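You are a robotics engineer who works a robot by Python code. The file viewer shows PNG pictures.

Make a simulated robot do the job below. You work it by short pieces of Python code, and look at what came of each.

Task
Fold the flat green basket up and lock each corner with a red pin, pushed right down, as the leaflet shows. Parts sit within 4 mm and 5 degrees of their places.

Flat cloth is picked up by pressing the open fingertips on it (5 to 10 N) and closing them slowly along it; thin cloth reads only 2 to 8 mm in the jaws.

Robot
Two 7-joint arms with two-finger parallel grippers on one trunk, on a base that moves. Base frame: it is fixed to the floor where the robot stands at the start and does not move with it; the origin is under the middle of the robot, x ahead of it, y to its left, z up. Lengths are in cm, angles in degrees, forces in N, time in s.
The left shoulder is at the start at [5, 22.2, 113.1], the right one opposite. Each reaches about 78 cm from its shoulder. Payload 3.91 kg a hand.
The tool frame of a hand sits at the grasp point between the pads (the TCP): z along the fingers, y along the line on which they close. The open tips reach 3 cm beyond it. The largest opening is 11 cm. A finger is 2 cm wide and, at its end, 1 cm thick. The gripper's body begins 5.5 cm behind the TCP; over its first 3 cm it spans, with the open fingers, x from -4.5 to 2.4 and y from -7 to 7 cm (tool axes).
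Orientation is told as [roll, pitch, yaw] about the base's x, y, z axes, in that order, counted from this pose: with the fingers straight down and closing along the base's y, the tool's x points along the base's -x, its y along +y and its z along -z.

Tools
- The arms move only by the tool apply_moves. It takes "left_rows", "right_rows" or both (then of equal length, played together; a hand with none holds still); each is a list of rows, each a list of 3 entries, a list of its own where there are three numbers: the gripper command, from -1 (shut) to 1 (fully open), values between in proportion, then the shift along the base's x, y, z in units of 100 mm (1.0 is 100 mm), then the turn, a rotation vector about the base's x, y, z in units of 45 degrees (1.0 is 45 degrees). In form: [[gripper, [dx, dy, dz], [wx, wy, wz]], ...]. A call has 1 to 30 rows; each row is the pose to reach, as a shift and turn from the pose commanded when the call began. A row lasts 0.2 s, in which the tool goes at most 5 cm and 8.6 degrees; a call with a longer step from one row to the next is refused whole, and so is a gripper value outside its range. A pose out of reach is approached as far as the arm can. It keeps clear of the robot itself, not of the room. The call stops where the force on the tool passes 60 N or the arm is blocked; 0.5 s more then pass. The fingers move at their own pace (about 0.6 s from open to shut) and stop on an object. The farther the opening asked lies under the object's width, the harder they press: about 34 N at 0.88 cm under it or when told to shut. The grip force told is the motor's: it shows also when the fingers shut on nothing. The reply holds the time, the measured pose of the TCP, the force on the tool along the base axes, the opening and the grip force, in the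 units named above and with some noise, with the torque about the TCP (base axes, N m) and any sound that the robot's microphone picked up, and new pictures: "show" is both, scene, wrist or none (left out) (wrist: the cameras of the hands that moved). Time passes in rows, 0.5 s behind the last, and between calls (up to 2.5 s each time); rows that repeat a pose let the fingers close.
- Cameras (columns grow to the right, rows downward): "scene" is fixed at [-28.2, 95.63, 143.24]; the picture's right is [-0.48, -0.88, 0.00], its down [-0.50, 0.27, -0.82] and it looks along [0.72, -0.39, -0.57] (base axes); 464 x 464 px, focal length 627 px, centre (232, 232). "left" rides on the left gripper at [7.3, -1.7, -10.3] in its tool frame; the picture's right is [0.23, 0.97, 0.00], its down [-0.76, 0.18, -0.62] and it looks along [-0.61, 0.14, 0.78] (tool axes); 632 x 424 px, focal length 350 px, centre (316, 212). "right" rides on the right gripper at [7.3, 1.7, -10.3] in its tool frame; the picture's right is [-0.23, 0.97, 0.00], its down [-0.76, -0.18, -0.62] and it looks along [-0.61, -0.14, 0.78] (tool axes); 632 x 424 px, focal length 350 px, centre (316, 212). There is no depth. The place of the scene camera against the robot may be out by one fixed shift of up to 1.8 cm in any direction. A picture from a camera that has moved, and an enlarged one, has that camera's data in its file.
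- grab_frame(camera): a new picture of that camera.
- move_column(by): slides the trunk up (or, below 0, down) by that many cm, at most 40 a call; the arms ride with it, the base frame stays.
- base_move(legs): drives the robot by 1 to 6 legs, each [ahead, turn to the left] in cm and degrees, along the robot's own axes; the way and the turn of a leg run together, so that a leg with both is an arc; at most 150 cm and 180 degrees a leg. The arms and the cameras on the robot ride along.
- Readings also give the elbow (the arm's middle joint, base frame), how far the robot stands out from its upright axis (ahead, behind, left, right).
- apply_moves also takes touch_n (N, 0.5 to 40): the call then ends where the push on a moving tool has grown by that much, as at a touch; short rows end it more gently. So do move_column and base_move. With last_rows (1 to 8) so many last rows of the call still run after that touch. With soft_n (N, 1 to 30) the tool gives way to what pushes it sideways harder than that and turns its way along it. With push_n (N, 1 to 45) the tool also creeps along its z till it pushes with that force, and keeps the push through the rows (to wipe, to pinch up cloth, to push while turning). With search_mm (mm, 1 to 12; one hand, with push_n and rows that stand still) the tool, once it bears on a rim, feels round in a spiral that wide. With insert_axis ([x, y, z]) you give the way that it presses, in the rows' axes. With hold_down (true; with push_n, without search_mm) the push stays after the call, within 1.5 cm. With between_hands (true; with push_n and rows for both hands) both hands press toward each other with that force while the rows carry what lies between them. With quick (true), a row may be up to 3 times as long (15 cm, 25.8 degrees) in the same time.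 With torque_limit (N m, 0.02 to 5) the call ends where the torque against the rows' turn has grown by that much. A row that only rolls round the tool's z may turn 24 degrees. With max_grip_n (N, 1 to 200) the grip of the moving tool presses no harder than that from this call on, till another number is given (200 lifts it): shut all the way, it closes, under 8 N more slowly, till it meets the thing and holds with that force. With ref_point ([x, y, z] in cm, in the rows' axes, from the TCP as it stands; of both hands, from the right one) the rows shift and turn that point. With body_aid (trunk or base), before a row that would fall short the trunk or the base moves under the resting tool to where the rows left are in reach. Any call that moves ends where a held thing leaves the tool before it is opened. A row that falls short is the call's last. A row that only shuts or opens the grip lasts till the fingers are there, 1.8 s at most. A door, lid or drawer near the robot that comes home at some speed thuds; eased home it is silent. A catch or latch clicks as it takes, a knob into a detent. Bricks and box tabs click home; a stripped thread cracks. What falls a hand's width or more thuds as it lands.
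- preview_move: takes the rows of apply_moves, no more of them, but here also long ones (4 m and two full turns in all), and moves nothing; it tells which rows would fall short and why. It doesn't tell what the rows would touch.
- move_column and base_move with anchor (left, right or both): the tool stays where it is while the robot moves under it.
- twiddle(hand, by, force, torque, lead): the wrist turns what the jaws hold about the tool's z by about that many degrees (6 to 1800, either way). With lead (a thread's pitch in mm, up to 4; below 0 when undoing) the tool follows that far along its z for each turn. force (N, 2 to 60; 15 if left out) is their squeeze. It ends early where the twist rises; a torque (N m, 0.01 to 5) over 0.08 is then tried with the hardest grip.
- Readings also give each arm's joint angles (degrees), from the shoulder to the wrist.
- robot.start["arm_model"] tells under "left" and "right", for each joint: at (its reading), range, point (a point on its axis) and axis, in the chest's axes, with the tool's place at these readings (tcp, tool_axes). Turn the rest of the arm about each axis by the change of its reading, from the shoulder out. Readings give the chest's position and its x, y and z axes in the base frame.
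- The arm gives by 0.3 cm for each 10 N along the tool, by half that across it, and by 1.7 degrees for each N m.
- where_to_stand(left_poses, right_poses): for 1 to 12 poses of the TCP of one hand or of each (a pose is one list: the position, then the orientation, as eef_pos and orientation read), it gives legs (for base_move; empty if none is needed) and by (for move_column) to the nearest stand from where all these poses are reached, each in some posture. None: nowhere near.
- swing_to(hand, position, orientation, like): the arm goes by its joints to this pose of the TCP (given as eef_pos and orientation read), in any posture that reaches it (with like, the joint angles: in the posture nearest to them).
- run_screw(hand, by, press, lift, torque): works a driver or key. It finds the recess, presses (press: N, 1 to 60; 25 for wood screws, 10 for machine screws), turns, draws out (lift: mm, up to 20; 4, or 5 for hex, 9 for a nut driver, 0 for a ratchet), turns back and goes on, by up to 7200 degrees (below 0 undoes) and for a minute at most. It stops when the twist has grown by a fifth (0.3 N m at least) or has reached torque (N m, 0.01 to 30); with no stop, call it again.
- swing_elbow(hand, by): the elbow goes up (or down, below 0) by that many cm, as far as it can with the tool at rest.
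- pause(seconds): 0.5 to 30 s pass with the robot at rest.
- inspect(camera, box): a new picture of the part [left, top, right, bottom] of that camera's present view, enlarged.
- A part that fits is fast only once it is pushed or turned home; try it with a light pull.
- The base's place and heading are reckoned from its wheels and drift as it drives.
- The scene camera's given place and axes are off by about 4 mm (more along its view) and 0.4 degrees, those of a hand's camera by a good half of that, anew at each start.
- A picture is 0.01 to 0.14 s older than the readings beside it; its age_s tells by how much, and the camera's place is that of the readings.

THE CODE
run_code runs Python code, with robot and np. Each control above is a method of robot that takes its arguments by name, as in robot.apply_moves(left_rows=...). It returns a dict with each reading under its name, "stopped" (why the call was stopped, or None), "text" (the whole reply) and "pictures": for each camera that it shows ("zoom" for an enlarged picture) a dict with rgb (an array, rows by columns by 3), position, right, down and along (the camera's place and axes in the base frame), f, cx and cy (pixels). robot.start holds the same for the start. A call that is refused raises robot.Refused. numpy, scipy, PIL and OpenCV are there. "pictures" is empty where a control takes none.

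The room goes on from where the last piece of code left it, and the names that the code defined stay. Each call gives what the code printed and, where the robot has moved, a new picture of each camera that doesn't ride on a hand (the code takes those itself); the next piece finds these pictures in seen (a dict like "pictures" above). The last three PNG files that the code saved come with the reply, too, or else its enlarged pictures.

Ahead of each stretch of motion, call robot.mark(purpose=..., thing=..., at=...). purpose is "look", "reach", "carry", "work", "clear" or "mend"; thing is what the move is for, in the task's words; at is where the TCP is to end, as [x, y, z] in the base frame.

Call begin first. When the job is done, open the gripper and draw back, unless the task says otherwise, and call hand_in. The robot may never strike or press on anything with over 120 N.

Request:
begin()

```text
The code runs in /workdir/runs/start0.
time_s: 0.0
left_eef_pos: [26.64, 41.06, 111.7]
left_orientation: [0.1, 0.0, -0.2]
left_ft_force: [-0.4, 0.1, -1.2]
left_moment: [0.01, 0.0, 0.0]
left_opening: 10.99
left_grasp_force: 0.1
left_joint angles: [34.3, 114.4, -11.5, 117.7, 119.8, -101.3, 21.0]
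left_elbow: [0.01, 49.54, 123.99]
right_eef_pos: [27.71, 3.93, 114.21]
right_orientation: [0.0, 0.0, 0.0]
right_ft_force: [0.4, 0.2, 0.3]
right_moment: [-0.01, 0.02, -0.01]
right_opening: 11.0
right_grasp_force: 0.1
right_joint angles: [110.9, 5.6, -69.5, 102.1, -63.9, 106.1, -75.9]
right_elbow: [32.56, -23.13, 124.39]
trunk travel left (down, up): [-37.3, 10.9]
robot x, y, heading: [-0.13, 0.09, -0.0]
stands out: [39.1, 29.3, 56.4, 29.3]
chest position: [-0.06, 0.1, 113.22]
chest axes: [[1.0, 0.0, 0.0], [0.0, 1.0, 0.0], [0.0, 0.0, 1.0]]
at 0 s; pictures: scene
```

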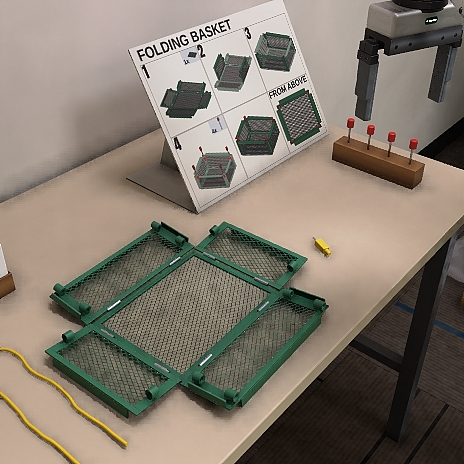

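```python
from PIL import Image
import json
def save(p,name):
    Image.fromarray(p['rgb']).save(name)
print(robot.start.keys())
print({k:(v if k!='rgb' else v.shape) for k,v in robot.start['pictures']['scene'].items()})
r=robot.inspect(camera='scene',box=[125,0,335,210]); z=r['pictures']['zoom']; print(z['rgb'].shape); save(z,'a.png')
r=robot.inspect(camera='scene',box=[35,170,335,440]); z=r['pictures']['zoom']; print(z['rgb'].shape); save(z,'b.png')
print(r['text'])
print(robot.start['arm_model'])
```

```text
dict_keys(['stopped', 'text', 'time_s', 'left_eef_pos', 'left_orientation', 'left_ft_force', 'left_moment', 'left_opening', 'left_grasp_force', 'left_joint angles', 'left_elbow', 'right_eef_pos', 'right_orientation', 'right_ft_force', 'right_moment', 'right_opening', 'right_grasp_force', 'right_joint angles', 'right_elbow', 'trunk travel left (down, up)', 'robot x, y, heading', 'stands out', 'chest position', 'chest axes', 'pictures', 'arm_model'])
{'position': array([-28.2 ,  95.63, 143.24]), 'right': array([-0.479 , -0.8778,  0.    ]), 'down': array([-0.5033,  0.2746, -0.8193]), 'along': array([ 0.7192, -0.3924, -0.5733]), 'f': 627.3, 'cx': 232.0, 'cy': 232.0, 'age_s': 0.039, 'rgb': (464, 464, 3)}
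(464, 464, 3)
(464, 464, 3)
1.55 times; it has an f, cx and cy of its own
{'left': {'at': [34.34, 114.41, -11.54, 117.72, 119.83, -101.32, 20.97], 'range': [[-66.0, 170.0], [-23.0, 147.0], [-147.0, 147.0], [2.0, 144.0], [-164.0, 164.0], [-115.0, 115.0], [-172.0, 172.0]], 'point': [[5.0, 15.78, 0.0], [5.0, 22.22, 0.0], [2.92, 30.35, 3.05], [-0.11, 49.49, 10.96], [8.76, 47.95, 13.76], [26.69, 41.09, 17.62], [26.7, 41.1, 12.12]], 'axis': [[0.0, -1.0, 0.0], [0.8257, 0.0, 0.5641], [0.2331, -0.9106, -0.3412], [0.3381, 0.4049, -0.8496], [-0.9156, 0.3503, -0.1974], [-0.3571, -0.9341, -0.0017], [-0.0016, -0.0012, 1.0]], 'slides': [False, False, False, False, False, False, False], 'tcp': [26.72, 41.11, -1.38], 'tool_axes': [[-1.0, -0.0008, -0.0016], [-0.0008, 1.0, 0.0012], [0.0016, 0.0012, -1.0]]}, 'right': {'at': [110.91, 5.56, -69.53, 102.07, -63.89, 106.05, -75.94], 'range': [[-66.0, 170.0], [-23.0, 147.0], [-147.0, 147.0], [2.0, 144.0], [-164.0, 164.0], [-115.0, 115.0], [-172.0, 172.0]], 'point': [[5.0, -15.78, 0.0], [5.0, -22.22, 0.0], [13.3, -23.09, 3.17], [32.59, -23.24, 11.29], [32.24, -14.45, 14.69], [27.66, 3.8, 20.11], [27.66, 3.8, 14.61]], 'axis': [[0.0, -1.0, 0.0], [0.3569, 0.0, -0.9341], [0.9298, -0.0969, 0.3552], [-0.366, -0.3481, 0.8631], [-0.2336, 0.9321, 0.2769], [-0.97, -0.2432, 0.0005], [-0.0006, 0.0002, -1.0]], 'slides': [False, False, False, False, False, False, False], 'tcp': [27.65, 3.81, 1.11], 'tool_axes': [[-1.0, -0.0003, 0.0006], [-0.0003, 1.0, 0.0002], [-0.0006, 0.0002, -1.0]]}}
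at 0 s; pictures: a.png, b.png
```

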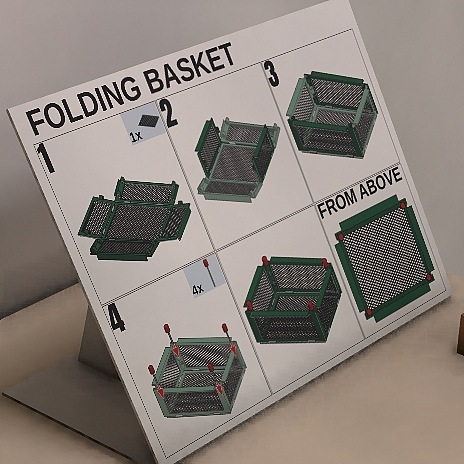

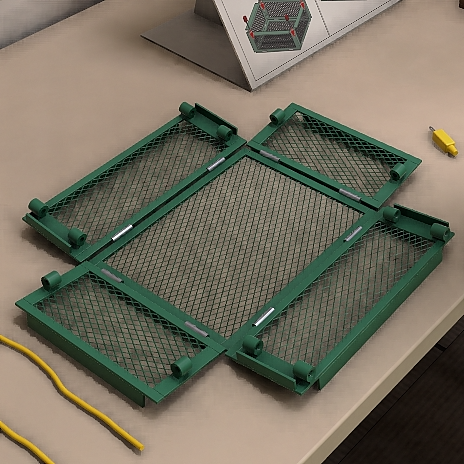

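```python
def zoom(cam,box,name=None,up=None):
    z=robot.inspect(camera=cam,box=box)['pictures']['zoom']
    if name:
        im=Image.fromarray(z['rgb'])
        if up: im=im.resize((int(im.width*up),int(im.height*up)),Image.LANCZOS)
        im.save(name)
    return z
def mont(zs,name,cols=2):
    h=max(z['rgb'].shape[0] for z in zs); w=max(z['rgb'].shape[1] for z in zs)
    rows=(len(zs)+cols-1)//cols
    M=np.zeros((h*rows,w*cols,3),np.uint8)
    for i,z in enumerate(zs):
        a=z['rgb']; M[(i//cols)*h:(i//cols)*h+a.shape[0],(i%cols)*w:(i%cols)*w+a.shape[1]]=a
    Image.fromarray(M).save(name)
zs=[zoom('scene',b) for b in ([145,55,220,130],[195,35,265,105],[240,15,310,85],[180,125,250,195],[222,100,292,170],[265,80,335,150])]
mont(zs,'a.png',3)
L=robot.grab_frame(camera='left')['pictures']['left']; R=robot.grab_frame(camera='right')['pictures']['right']
save(L,'b.png'); save(R,'c.png')
for p in (L,R): print({k:v for k,v in p.items() if k!='rgb'})
```

```text
{'position': array([ 19.53,  39.52, 121.98]), 'right': array([-0.2283,  0.9736,  0.0023]), 'down': array([0.7597, 0.1768, 0.6257]), 'along': array([ 0.6088,  0.1445, -0.7801]), 'f': 349.7, 'cx': 316.0, 'cy': 212.0, 'age_s': 0.036}
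{'position': array([ 20.36,   5.65, 124.6 ]), 'right': array([2.279e-01, 9.737e-01, 3.000e-04]), 'down': array([ 0.7615, -0.1784,  0.6231]), 'along': array([ 0.6068, -0.1417, -0.7821]), 'f': 349.7, 'cx': 316.0, 'cy': 212.0, 'age_s': 0.027}
at 0 s; pictures: a.png, b.png, c.png
```

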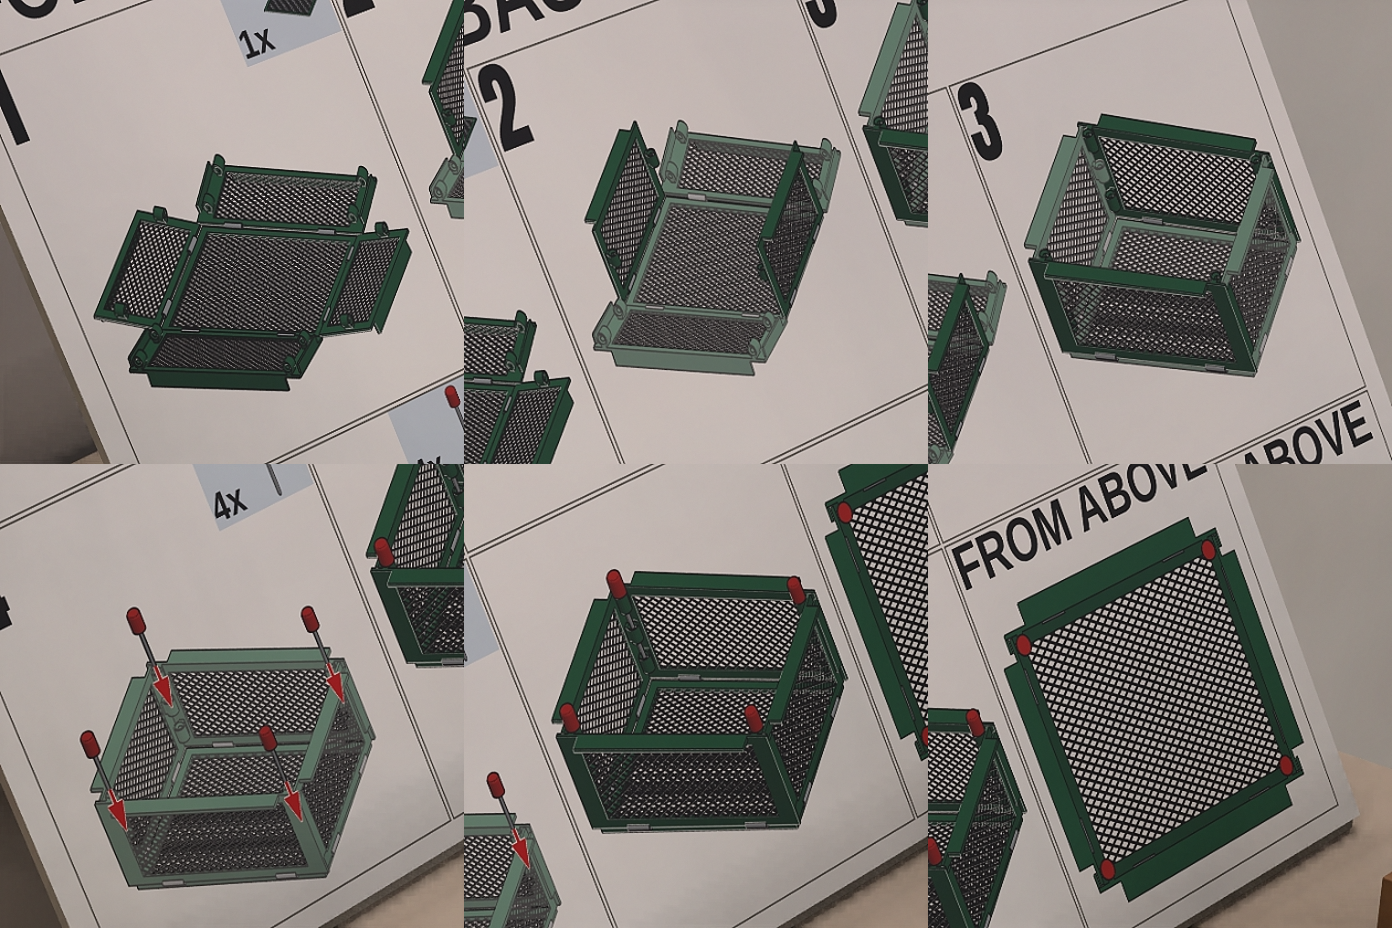

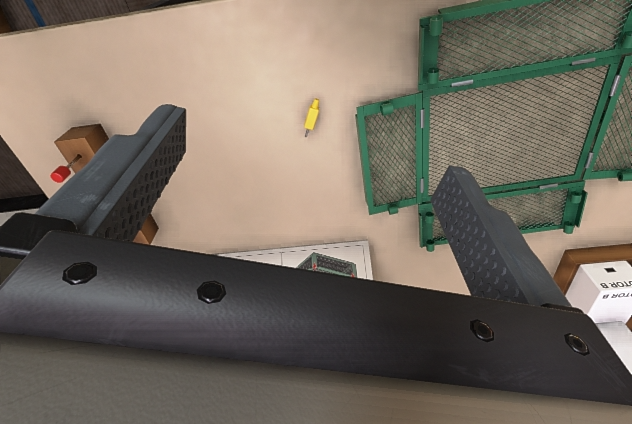

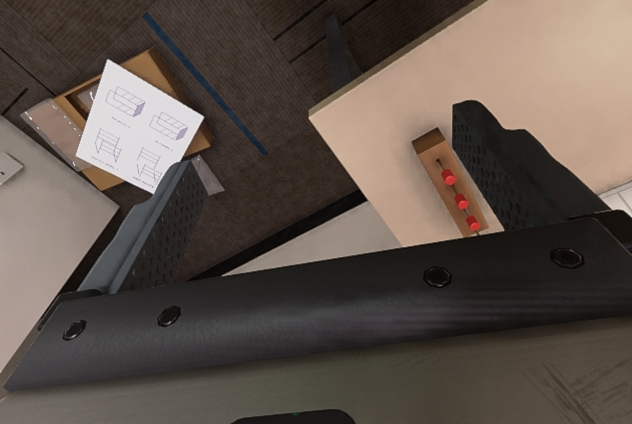

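```python
SZ={}
boxes={'a':[40,270,120,350],'b':[140,210,220,290],'c':[255,245,335,325],'d':[165,340,245,420],'e':[40,320,120,400],'f':[105,350,185,430]}
for k,b in boxes.items(): SZ[k]=zoom('scene',b)
mont([SZ[k] for k in 'abcdef'],'a.png',3)
LZ=zoom('left',[345,0,632,260],'b.png',2)
print(LZ['rgb'].shape,{k:v for k,v in LZ.items() if k!='rgb'})
PZ=zoom('scene',[325,100,435,210],'c.png',2)
```

```text
(424, 632, 3) {'position': array([ 19.53,  39.52, 121.98]), 'right': array([-0.2283,  0.9736,  0.0023]), 'down': array([0.7597, 0.1768, 0.6257]), 'along': array([ 0.6088,  0.1445, -0.7801]), 'f': 570.3, 'cx': 116.7, 'cy': 345.7, 'age_s': 0.036}
at 0 s; pictures: a.png, b.png, c.png
```

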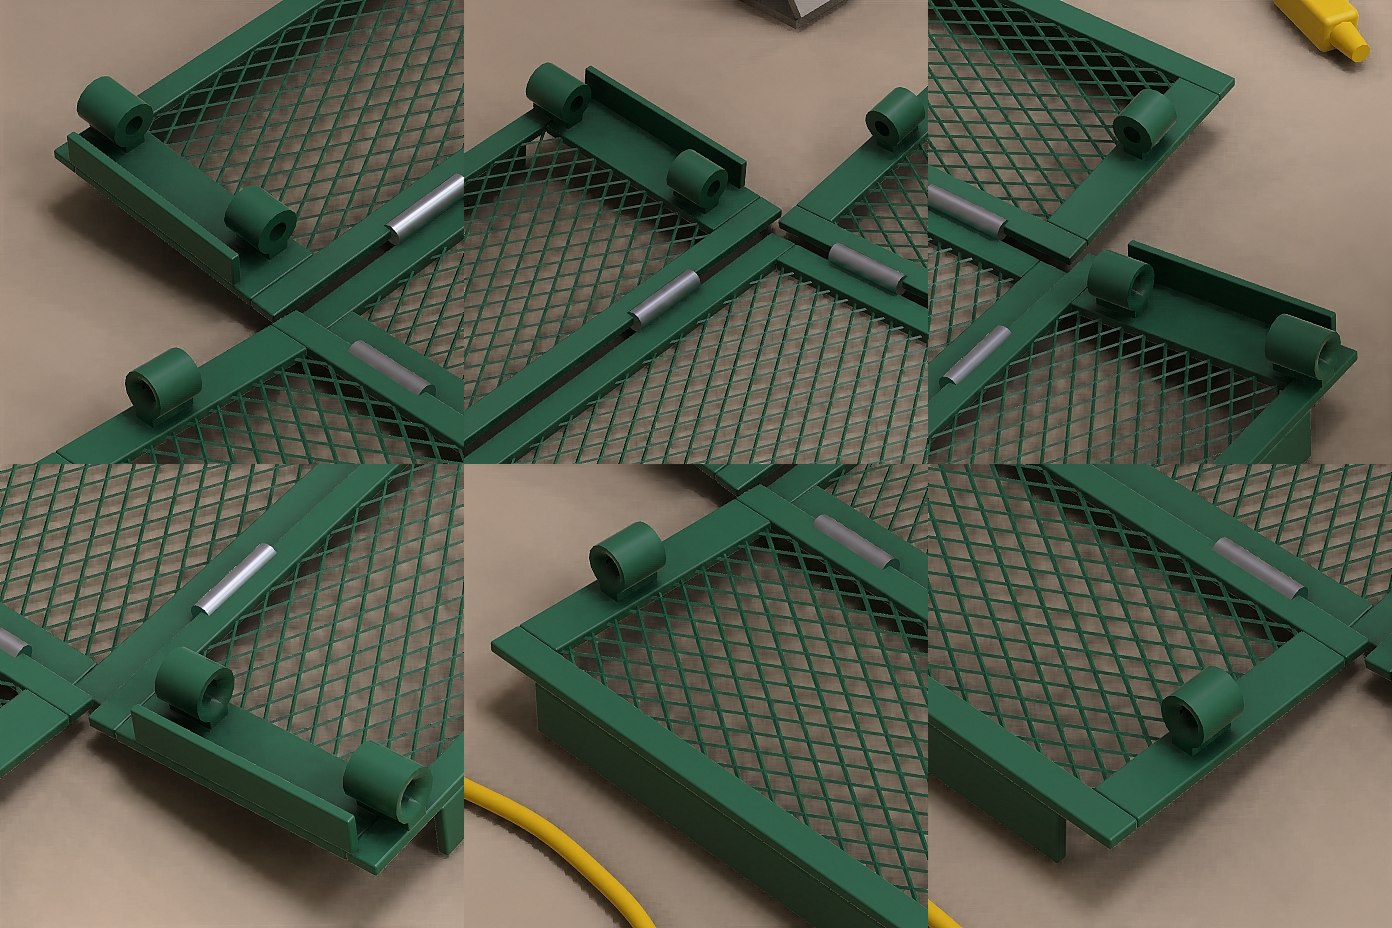

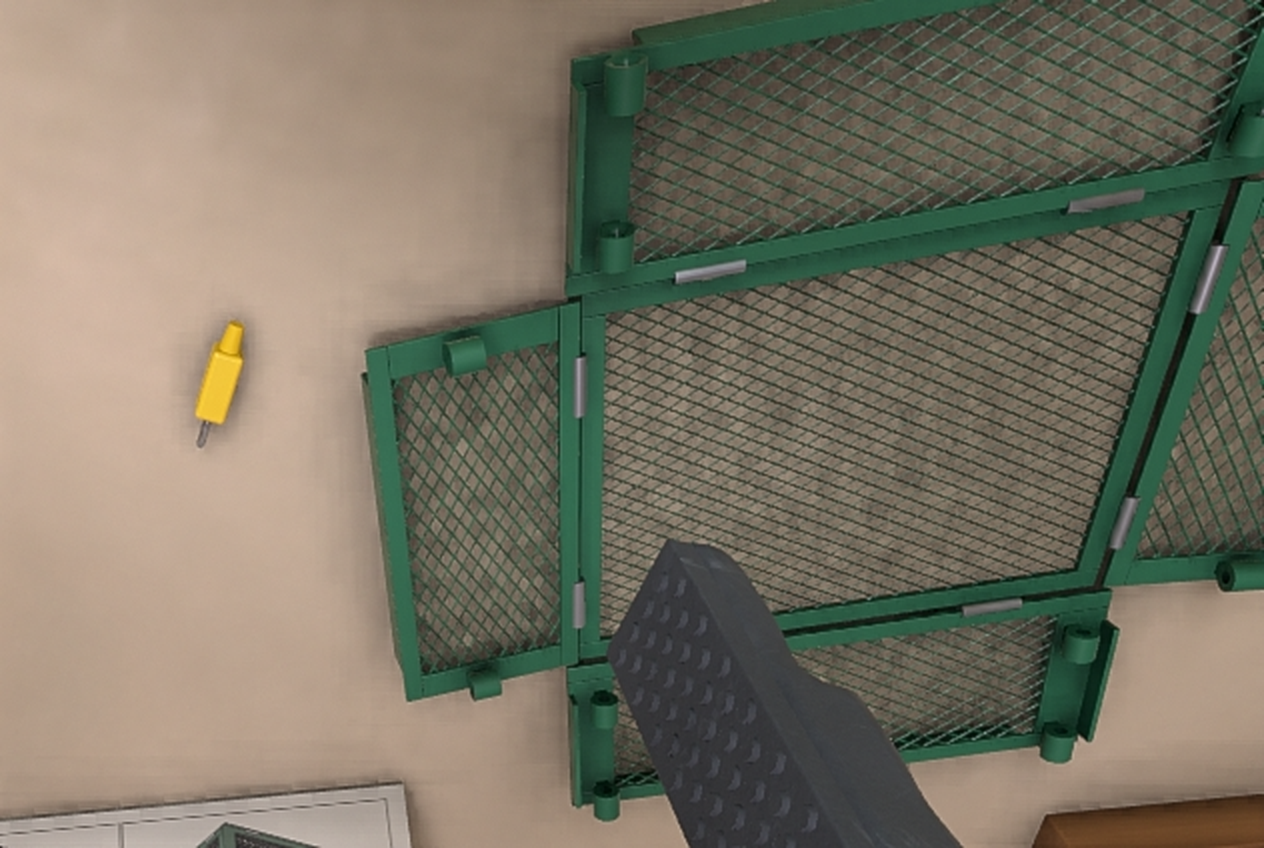

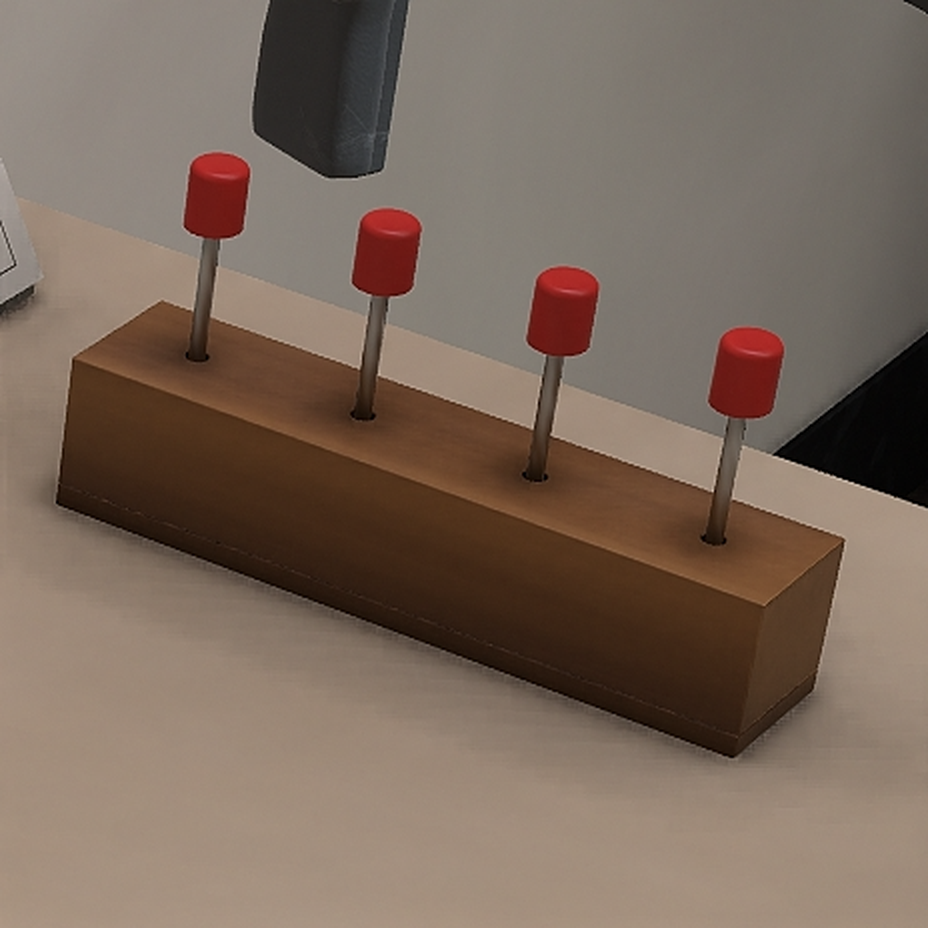

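```python
def ray(p,u,v):
    d=p['along']+p['right']*(u-p['cx'])/p['f']+p['down']*(v-p['cy'])/p['f']
    return np.array(p['position'],float),d/np.linalg.norm(d)
def proj(p,X):
    d=np.asarray(X,float)-p['position']; z=d@p['along']
    return np.stack([p['cx']+p['f']*(d@p['right'])/z,p['cy']+p['f']*(d@p['down'])/z],-1)
def tri(*obs):
    A=np.zeros((3,3));b=np.zeros(3);rs=[]
    for p,u,v in obs:
        o,d=ray(p,u,v);M=np.eye(3)-np.outer(d,d);A+=M;b+=M@o;rs.append((o,M))
    X=np.linalg.solve(A,b)
    return X,[float(np.linalg.norm(M@(X-o))) for o,M in rs]
def onz(p,u,v,z):
    o,d=ray(p,u,v);return o+d*(z-o[2])/d[2]
np.set_printoptions(precision=2,suppress=True,linewidth=150)
LB={'a':[345,70,455,144],'b':[400,0,510,74],'c':[355,180,465,254],'d':[522,160,632,234],'e':[522,30,632,104],'f':[30,115,170,209]}
LZs={k:zoom('left',b) for k,b in LB.items()}
mont([LZs[k] for k in 'abcdef'],'a.png',2)
RZ=zoom('right',[370,120,550,241],'b.png',2)
for k in 'ab': print({kk:v for kk,v in SZ[k].items() if kk in('f','cx','cy')},{kk:v for kk,v in LZs[k].items() if kk in('f','cx','cy')})
```

```text
{'f': 3638.2, 'cx': 1113.6, 'cy': -220.4} {'f': 2003.9, 'cx': -165.3, 'cy': 813.6}
{'f': 3638.2, 'cx': 533.6, 'cy': 127.6} {'f': 2003.9, 'cx': -480.4, 'cy': 1214.7}
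at 0 s; pictures: a.png, b.png
```

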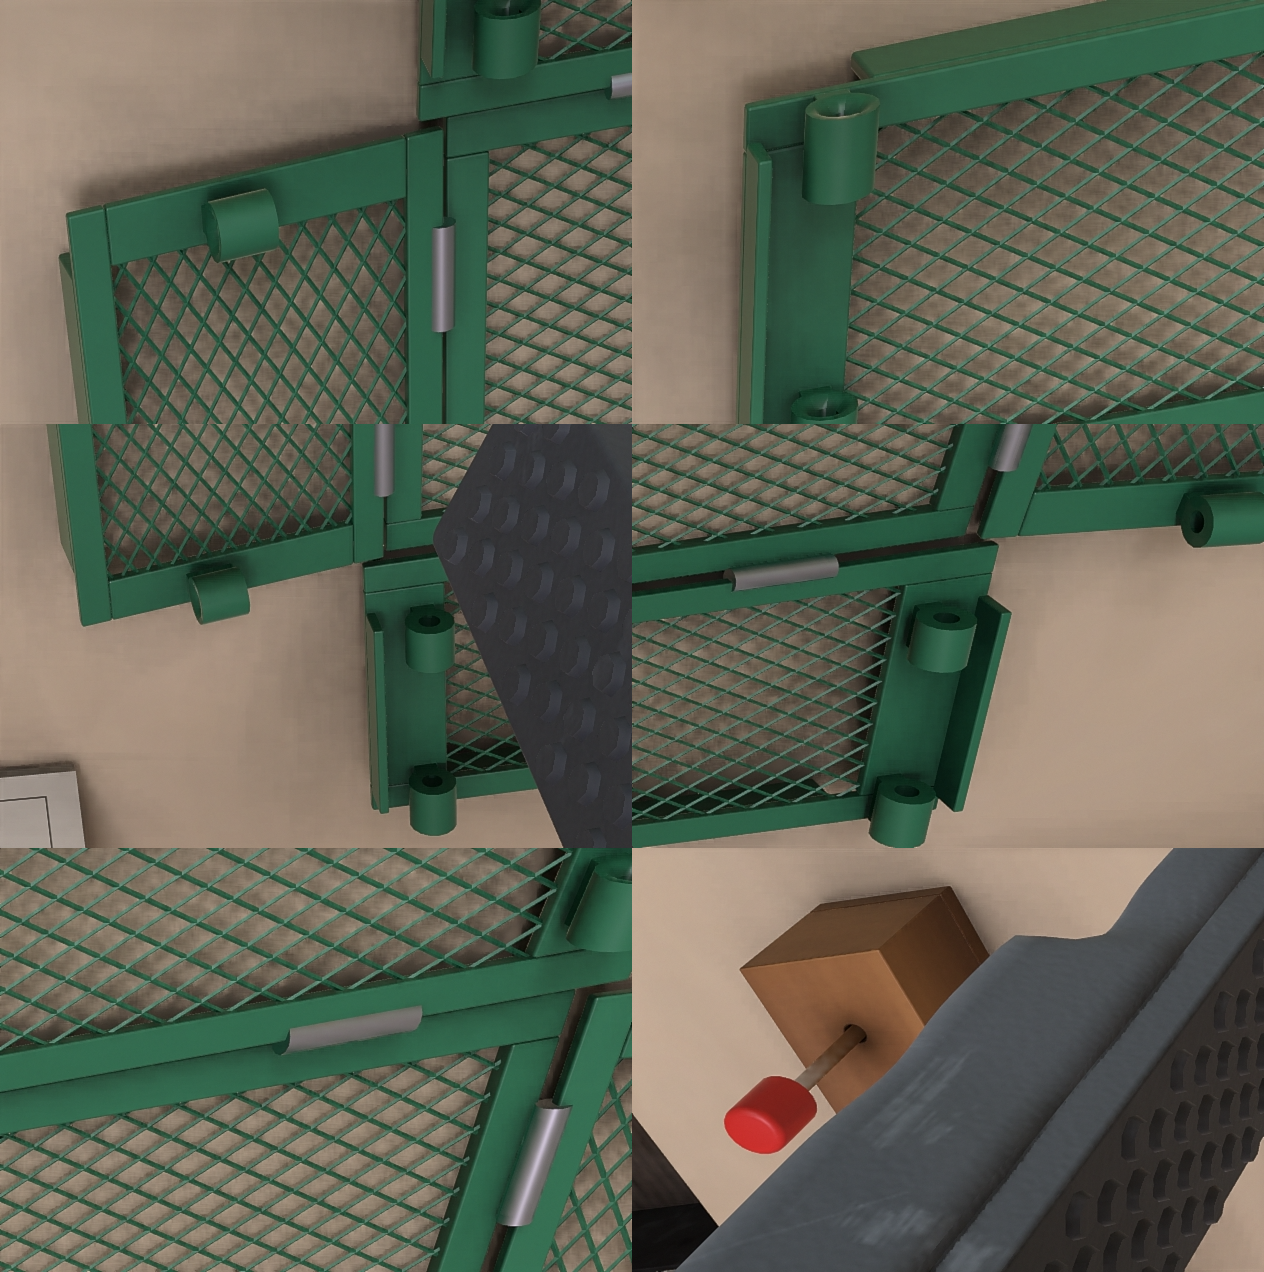

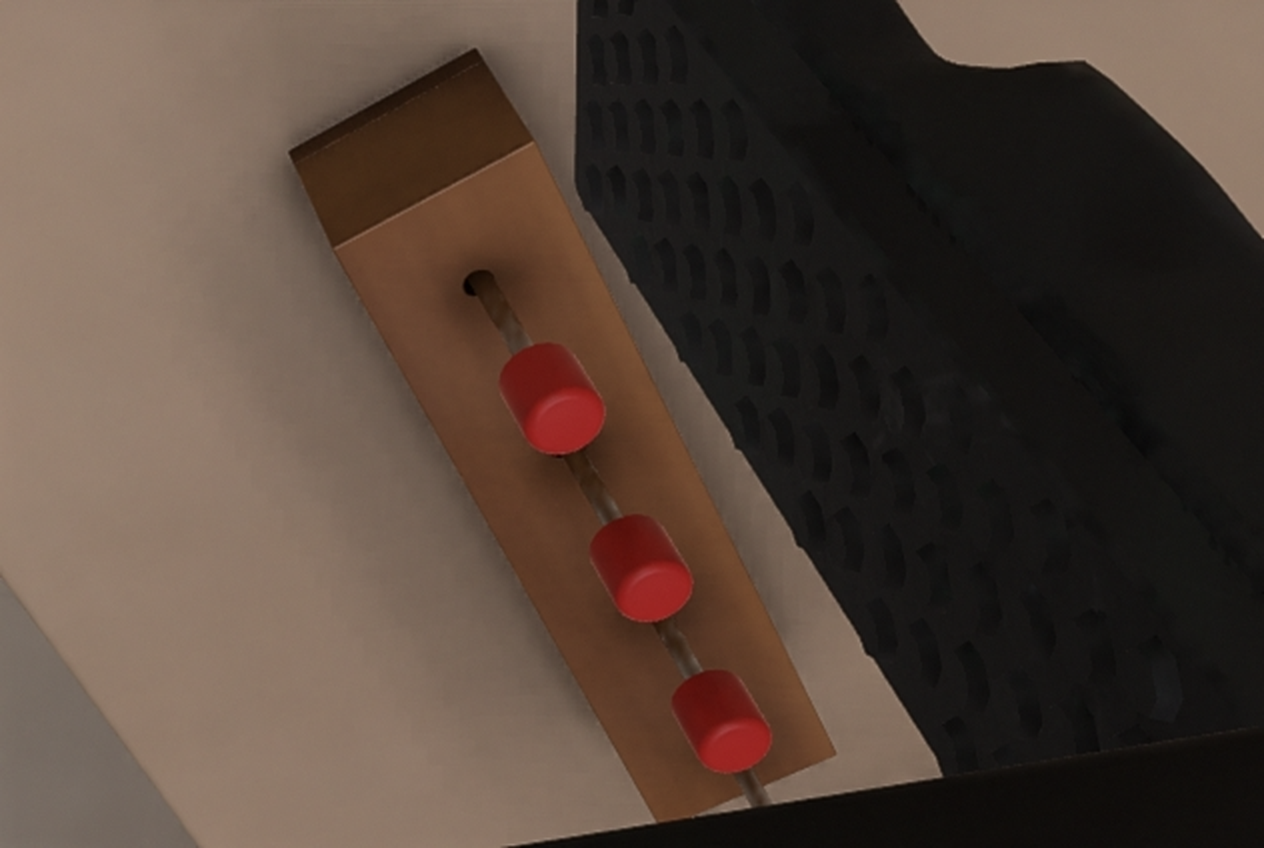

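```python
from scipy.optimize import least_squares
from scipy.spatial.transform import Rotation as Rot
pts={
'blkA':[('s',PZ,382,303),('l',LZs['f'],247,102),('r',RZ,267,71)],
'blkB':[('s',PZ,422.5,270),('l',LZs['f'],108,120),('r',RZ,167,124)],
'blkBot':[('s',PZ,368,378.5),('l',LZs['f'],317,38),('r',RZ,238,24)],
'hole1':[('s',PZ,356.5,269.5),('l',LZs['f'],223,185),('r',RZ,239,141.5)],
'blkFar':[('s',PZ,37,178.5),('r',RZ,418,376.5)],
'pin1':[('s',PZ,375.5,171),('l',LZs['f'],123,281),('r',RZ,282.5,210.5)],
'Rout_n':[('s',SZ['c'],306,78),('l',LZs['a'],67,213)],
'Rh_n':[('s',SZ['c'],158,241),('l',LZs['a'],442,130)],
'Nout_r':[('s',SZ['c'],429,351),('l',LZs['b'],114,104)],
'Fh_l':[('s',SZ['a'],250,298),('l',LZs['d'],365,121)],
'Lh_f':[('s',SZ['a'],294,311),('l',LZs['d'],347,114)],
'Fh_r':[('s',SZ['b'],316,210),('l',LZs['c'],364,142)],
'Rh_f':[('s',SZ['b'],318,218),('l',LZs['c'],383,133)],
}
for k,o in pts.items():
    X,e=tri(*[x[1:] for x in o]); s=f'{k} {X} {np.round(e,2)}'
    if len(o)==3: X,e=tri(*[x[1:] for x in o[1:]]); s+=f'  LR {X} {np.round(e,2)}'
    print(s)
def adj(p,c):
    q=dict(p);Rm=Rot.from_rotvec(np.radians(c[3:6])).as_matrix()
    q['position']=p['position']+c[:3]
    for k in('right','down','along'): q[k]=Rm@p[k]
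    return q
def res(x):
    C={'s':x[:6],'l':x[6:12],'r':x[12:18]}
    out=[x[:3]/1.0,x[3:6]/0.3,x[6:9]/0.15,x[9:12]/0.17,x[12:15]/0.15,x[15:18]/0.17]
    for k,o in pts.items():
        ob=[(adj(p,C[c]),u,v) for c,p,u,v in o]
        X,_=tri(*ob)
        for p,u,v in ob: out.append((proj(p,X)-[u,v])/1.5)
    return np.concatenate(out)
s=least_squares(res,np.zeros(18)); print(s.x.reshape(3,6),s.cost, np.sqrt(np.diag(np.linalg.inv(s.jac.T@s.jac))).reshape(3,6))
CC={'s':s.x[:6],'l':s.x[6:12],'r':s.x[12:18]}
for k,o in pts.items(): print(k,tri(*[(adj(p,CC[c]),u,v) for c,p,u,v in o])[0])
```

```text
blkA [44.05 17.27 85.17] [0.85 0.6  0.59]  LR [44.39 17.16 83.87] [0.06 0.06]
blkB [45.41 13.68 85.2 ] [0.87 0.61 0.59]  LR [45.77 13.49 83.89] [0.06 0.06]
blkBot [44.   17.28 81.4 ] [0.82 0.59 0.6 ]  LR [44.35 17.16 80.  ] [0.06 0.06]
hole1 [46.8  16.25 85.19] [0.91 0.6  0.62]  LR [47.16 16.11 83.9 ] [0.06 0.06]
blkFar [60.75 23.41 85.36] [0.88 0.88]
pin1 [46.67 16.37 90.07] [0.97 0.63 0.61]  LR [47.02 16.26 88.88] [0.04 0.04]
Rout_n [33.96 47.87 83.72] [0.44 0.44]
Rh_n [30.82 54.61 83.1 ] [0.36 0.36]
Nout_r [23.88 51.2  83.43] [0.3 0.3]
Fh_l [37.95 82.59 82.07] [0.95 0.95]
Lh_f [37.63 81.83 81.92] [0.62 0.62]
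Fh_r [46.6  61.3  82.33] [0.67 0.67]
Rh_f [46.06 61.52 82.52] [0.63 0.63]
[[-0.45  1.19 -1.91 -0.36  0.1  -0.14]
 [ 0.04 -0.07 -0.    0.15  0.1   0.06]
 [-0.03  0.04  0.05  0.07 -0.08  0.02]] 59.673791214698035 [[0.48 0.6  0.46 0.18 0.23 0.15]
 [0.13 0.14 0.14 0.14 0.15 0.14]
 [0.13 0.15 0.14 0.16 0.14 0.17]]
blkA [44.4  17.27 83.86]
blkB [45.79 13.6  83.87]
blkBot [44.35 17.27 80.  ]
hole1 [47.18 16.23 83.89]
blkFar [61.12 23.73 83.99]
pin1 [47.04 16.37 88.9 ]
Rout_n [34.37 48.15 81.43]
Rh_n [30.98 55.16 81.04]
Nout_r [23.84 51.69 81.31]
Fh_l [37.84 83.49 80.62]
Lh_f [37.52 82.73 80.47]
Fh_r [47.02 61.89 80.47]
Rh_f [46.47 62.12 80.66]
at 0 s; pictures: none, as the robot has not moved
```

```python
def up(z,k=2):
    im=Image.fromarray(z['rgb']).resize((z['rgb'].shape[1]*k,z['rgb'].shape[0]*k),Image.BICUBIC)
    q=dict(z);q['rgb']=np.array(im);q['f']=z['f']*k;q['cx']=z['cx']*k;q['cy']=z['cy']*k;return q
def bright(z,g=0.65):
    q=dict(z);q['rgb']=(255*(z['rgb']/255.)**g).astype(np.uint8);return q
mont([bright(up(SZ[k])) for k in 'ad'],'a.png',2)
mont([bright(up(SZ[k])) for k in 'ef'],'b.png',2)
mont([bright(up(SZ[k])) for k in 'bc'],'c.png',2)
S0=adj(robot.start['pictures']['scene'],CC['s'])
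for uv in [(228,463),(463,213),(463,170),(330,135),(0,203),(160,128),(126,178),(197,214),(327,133),(322,247),(128,445),(15,290)]: print(uv,onz(S0,*uv,80))
for uv in [(308,113),(480,0),(400,245)]: print('r',uv,onz(R,*uv,80))
for uv in [(0,33),(215,0),(368,240),(565,250),(631,243)]: print('l',uv,onz(L,*uv,80))
```

```text
(228, 463) [ 8.86 76.29 80.  ]
(463, 213) [33.84 14.79 80.  ]
(463, 170) [45.37  3.03 80.  ]
(330, 135) [70.73 17.23 80.  ]
(0, 203) [76.33 86.97 80.  ]
(160, 128) [91.51 48.8  80.  ]
(126, 178) [74.08 63.51 80.  ]
(197, 214) [56.09 56.97 80.  ]
(327, 133) [71.85 17.22 80.  ]
(322, 247) [37.38 43.14 80.  ]
(128, 445) [16.42 85.26 80.  ]
(15, 290) [50.31 90.26 80.  ]
r (308, 113) [38.32  0.37 80.  ]
r (480, 0) [30.05 21.92 80.  ]
r (400, 245) [65.59 10.3  80.  ]
l (0, 33) [35.76  8.08 80.  ]
l (215, 0) [27.28 30.69 80.  ]
l (368, 240) [56.1  56.98 80.  ]
l (565, 250) [50.78 90.16 80.  ]
l (631, 243) [46.87 99.78 80.  ]
at 0 s; pictures: a.png, b.png, c.png
```

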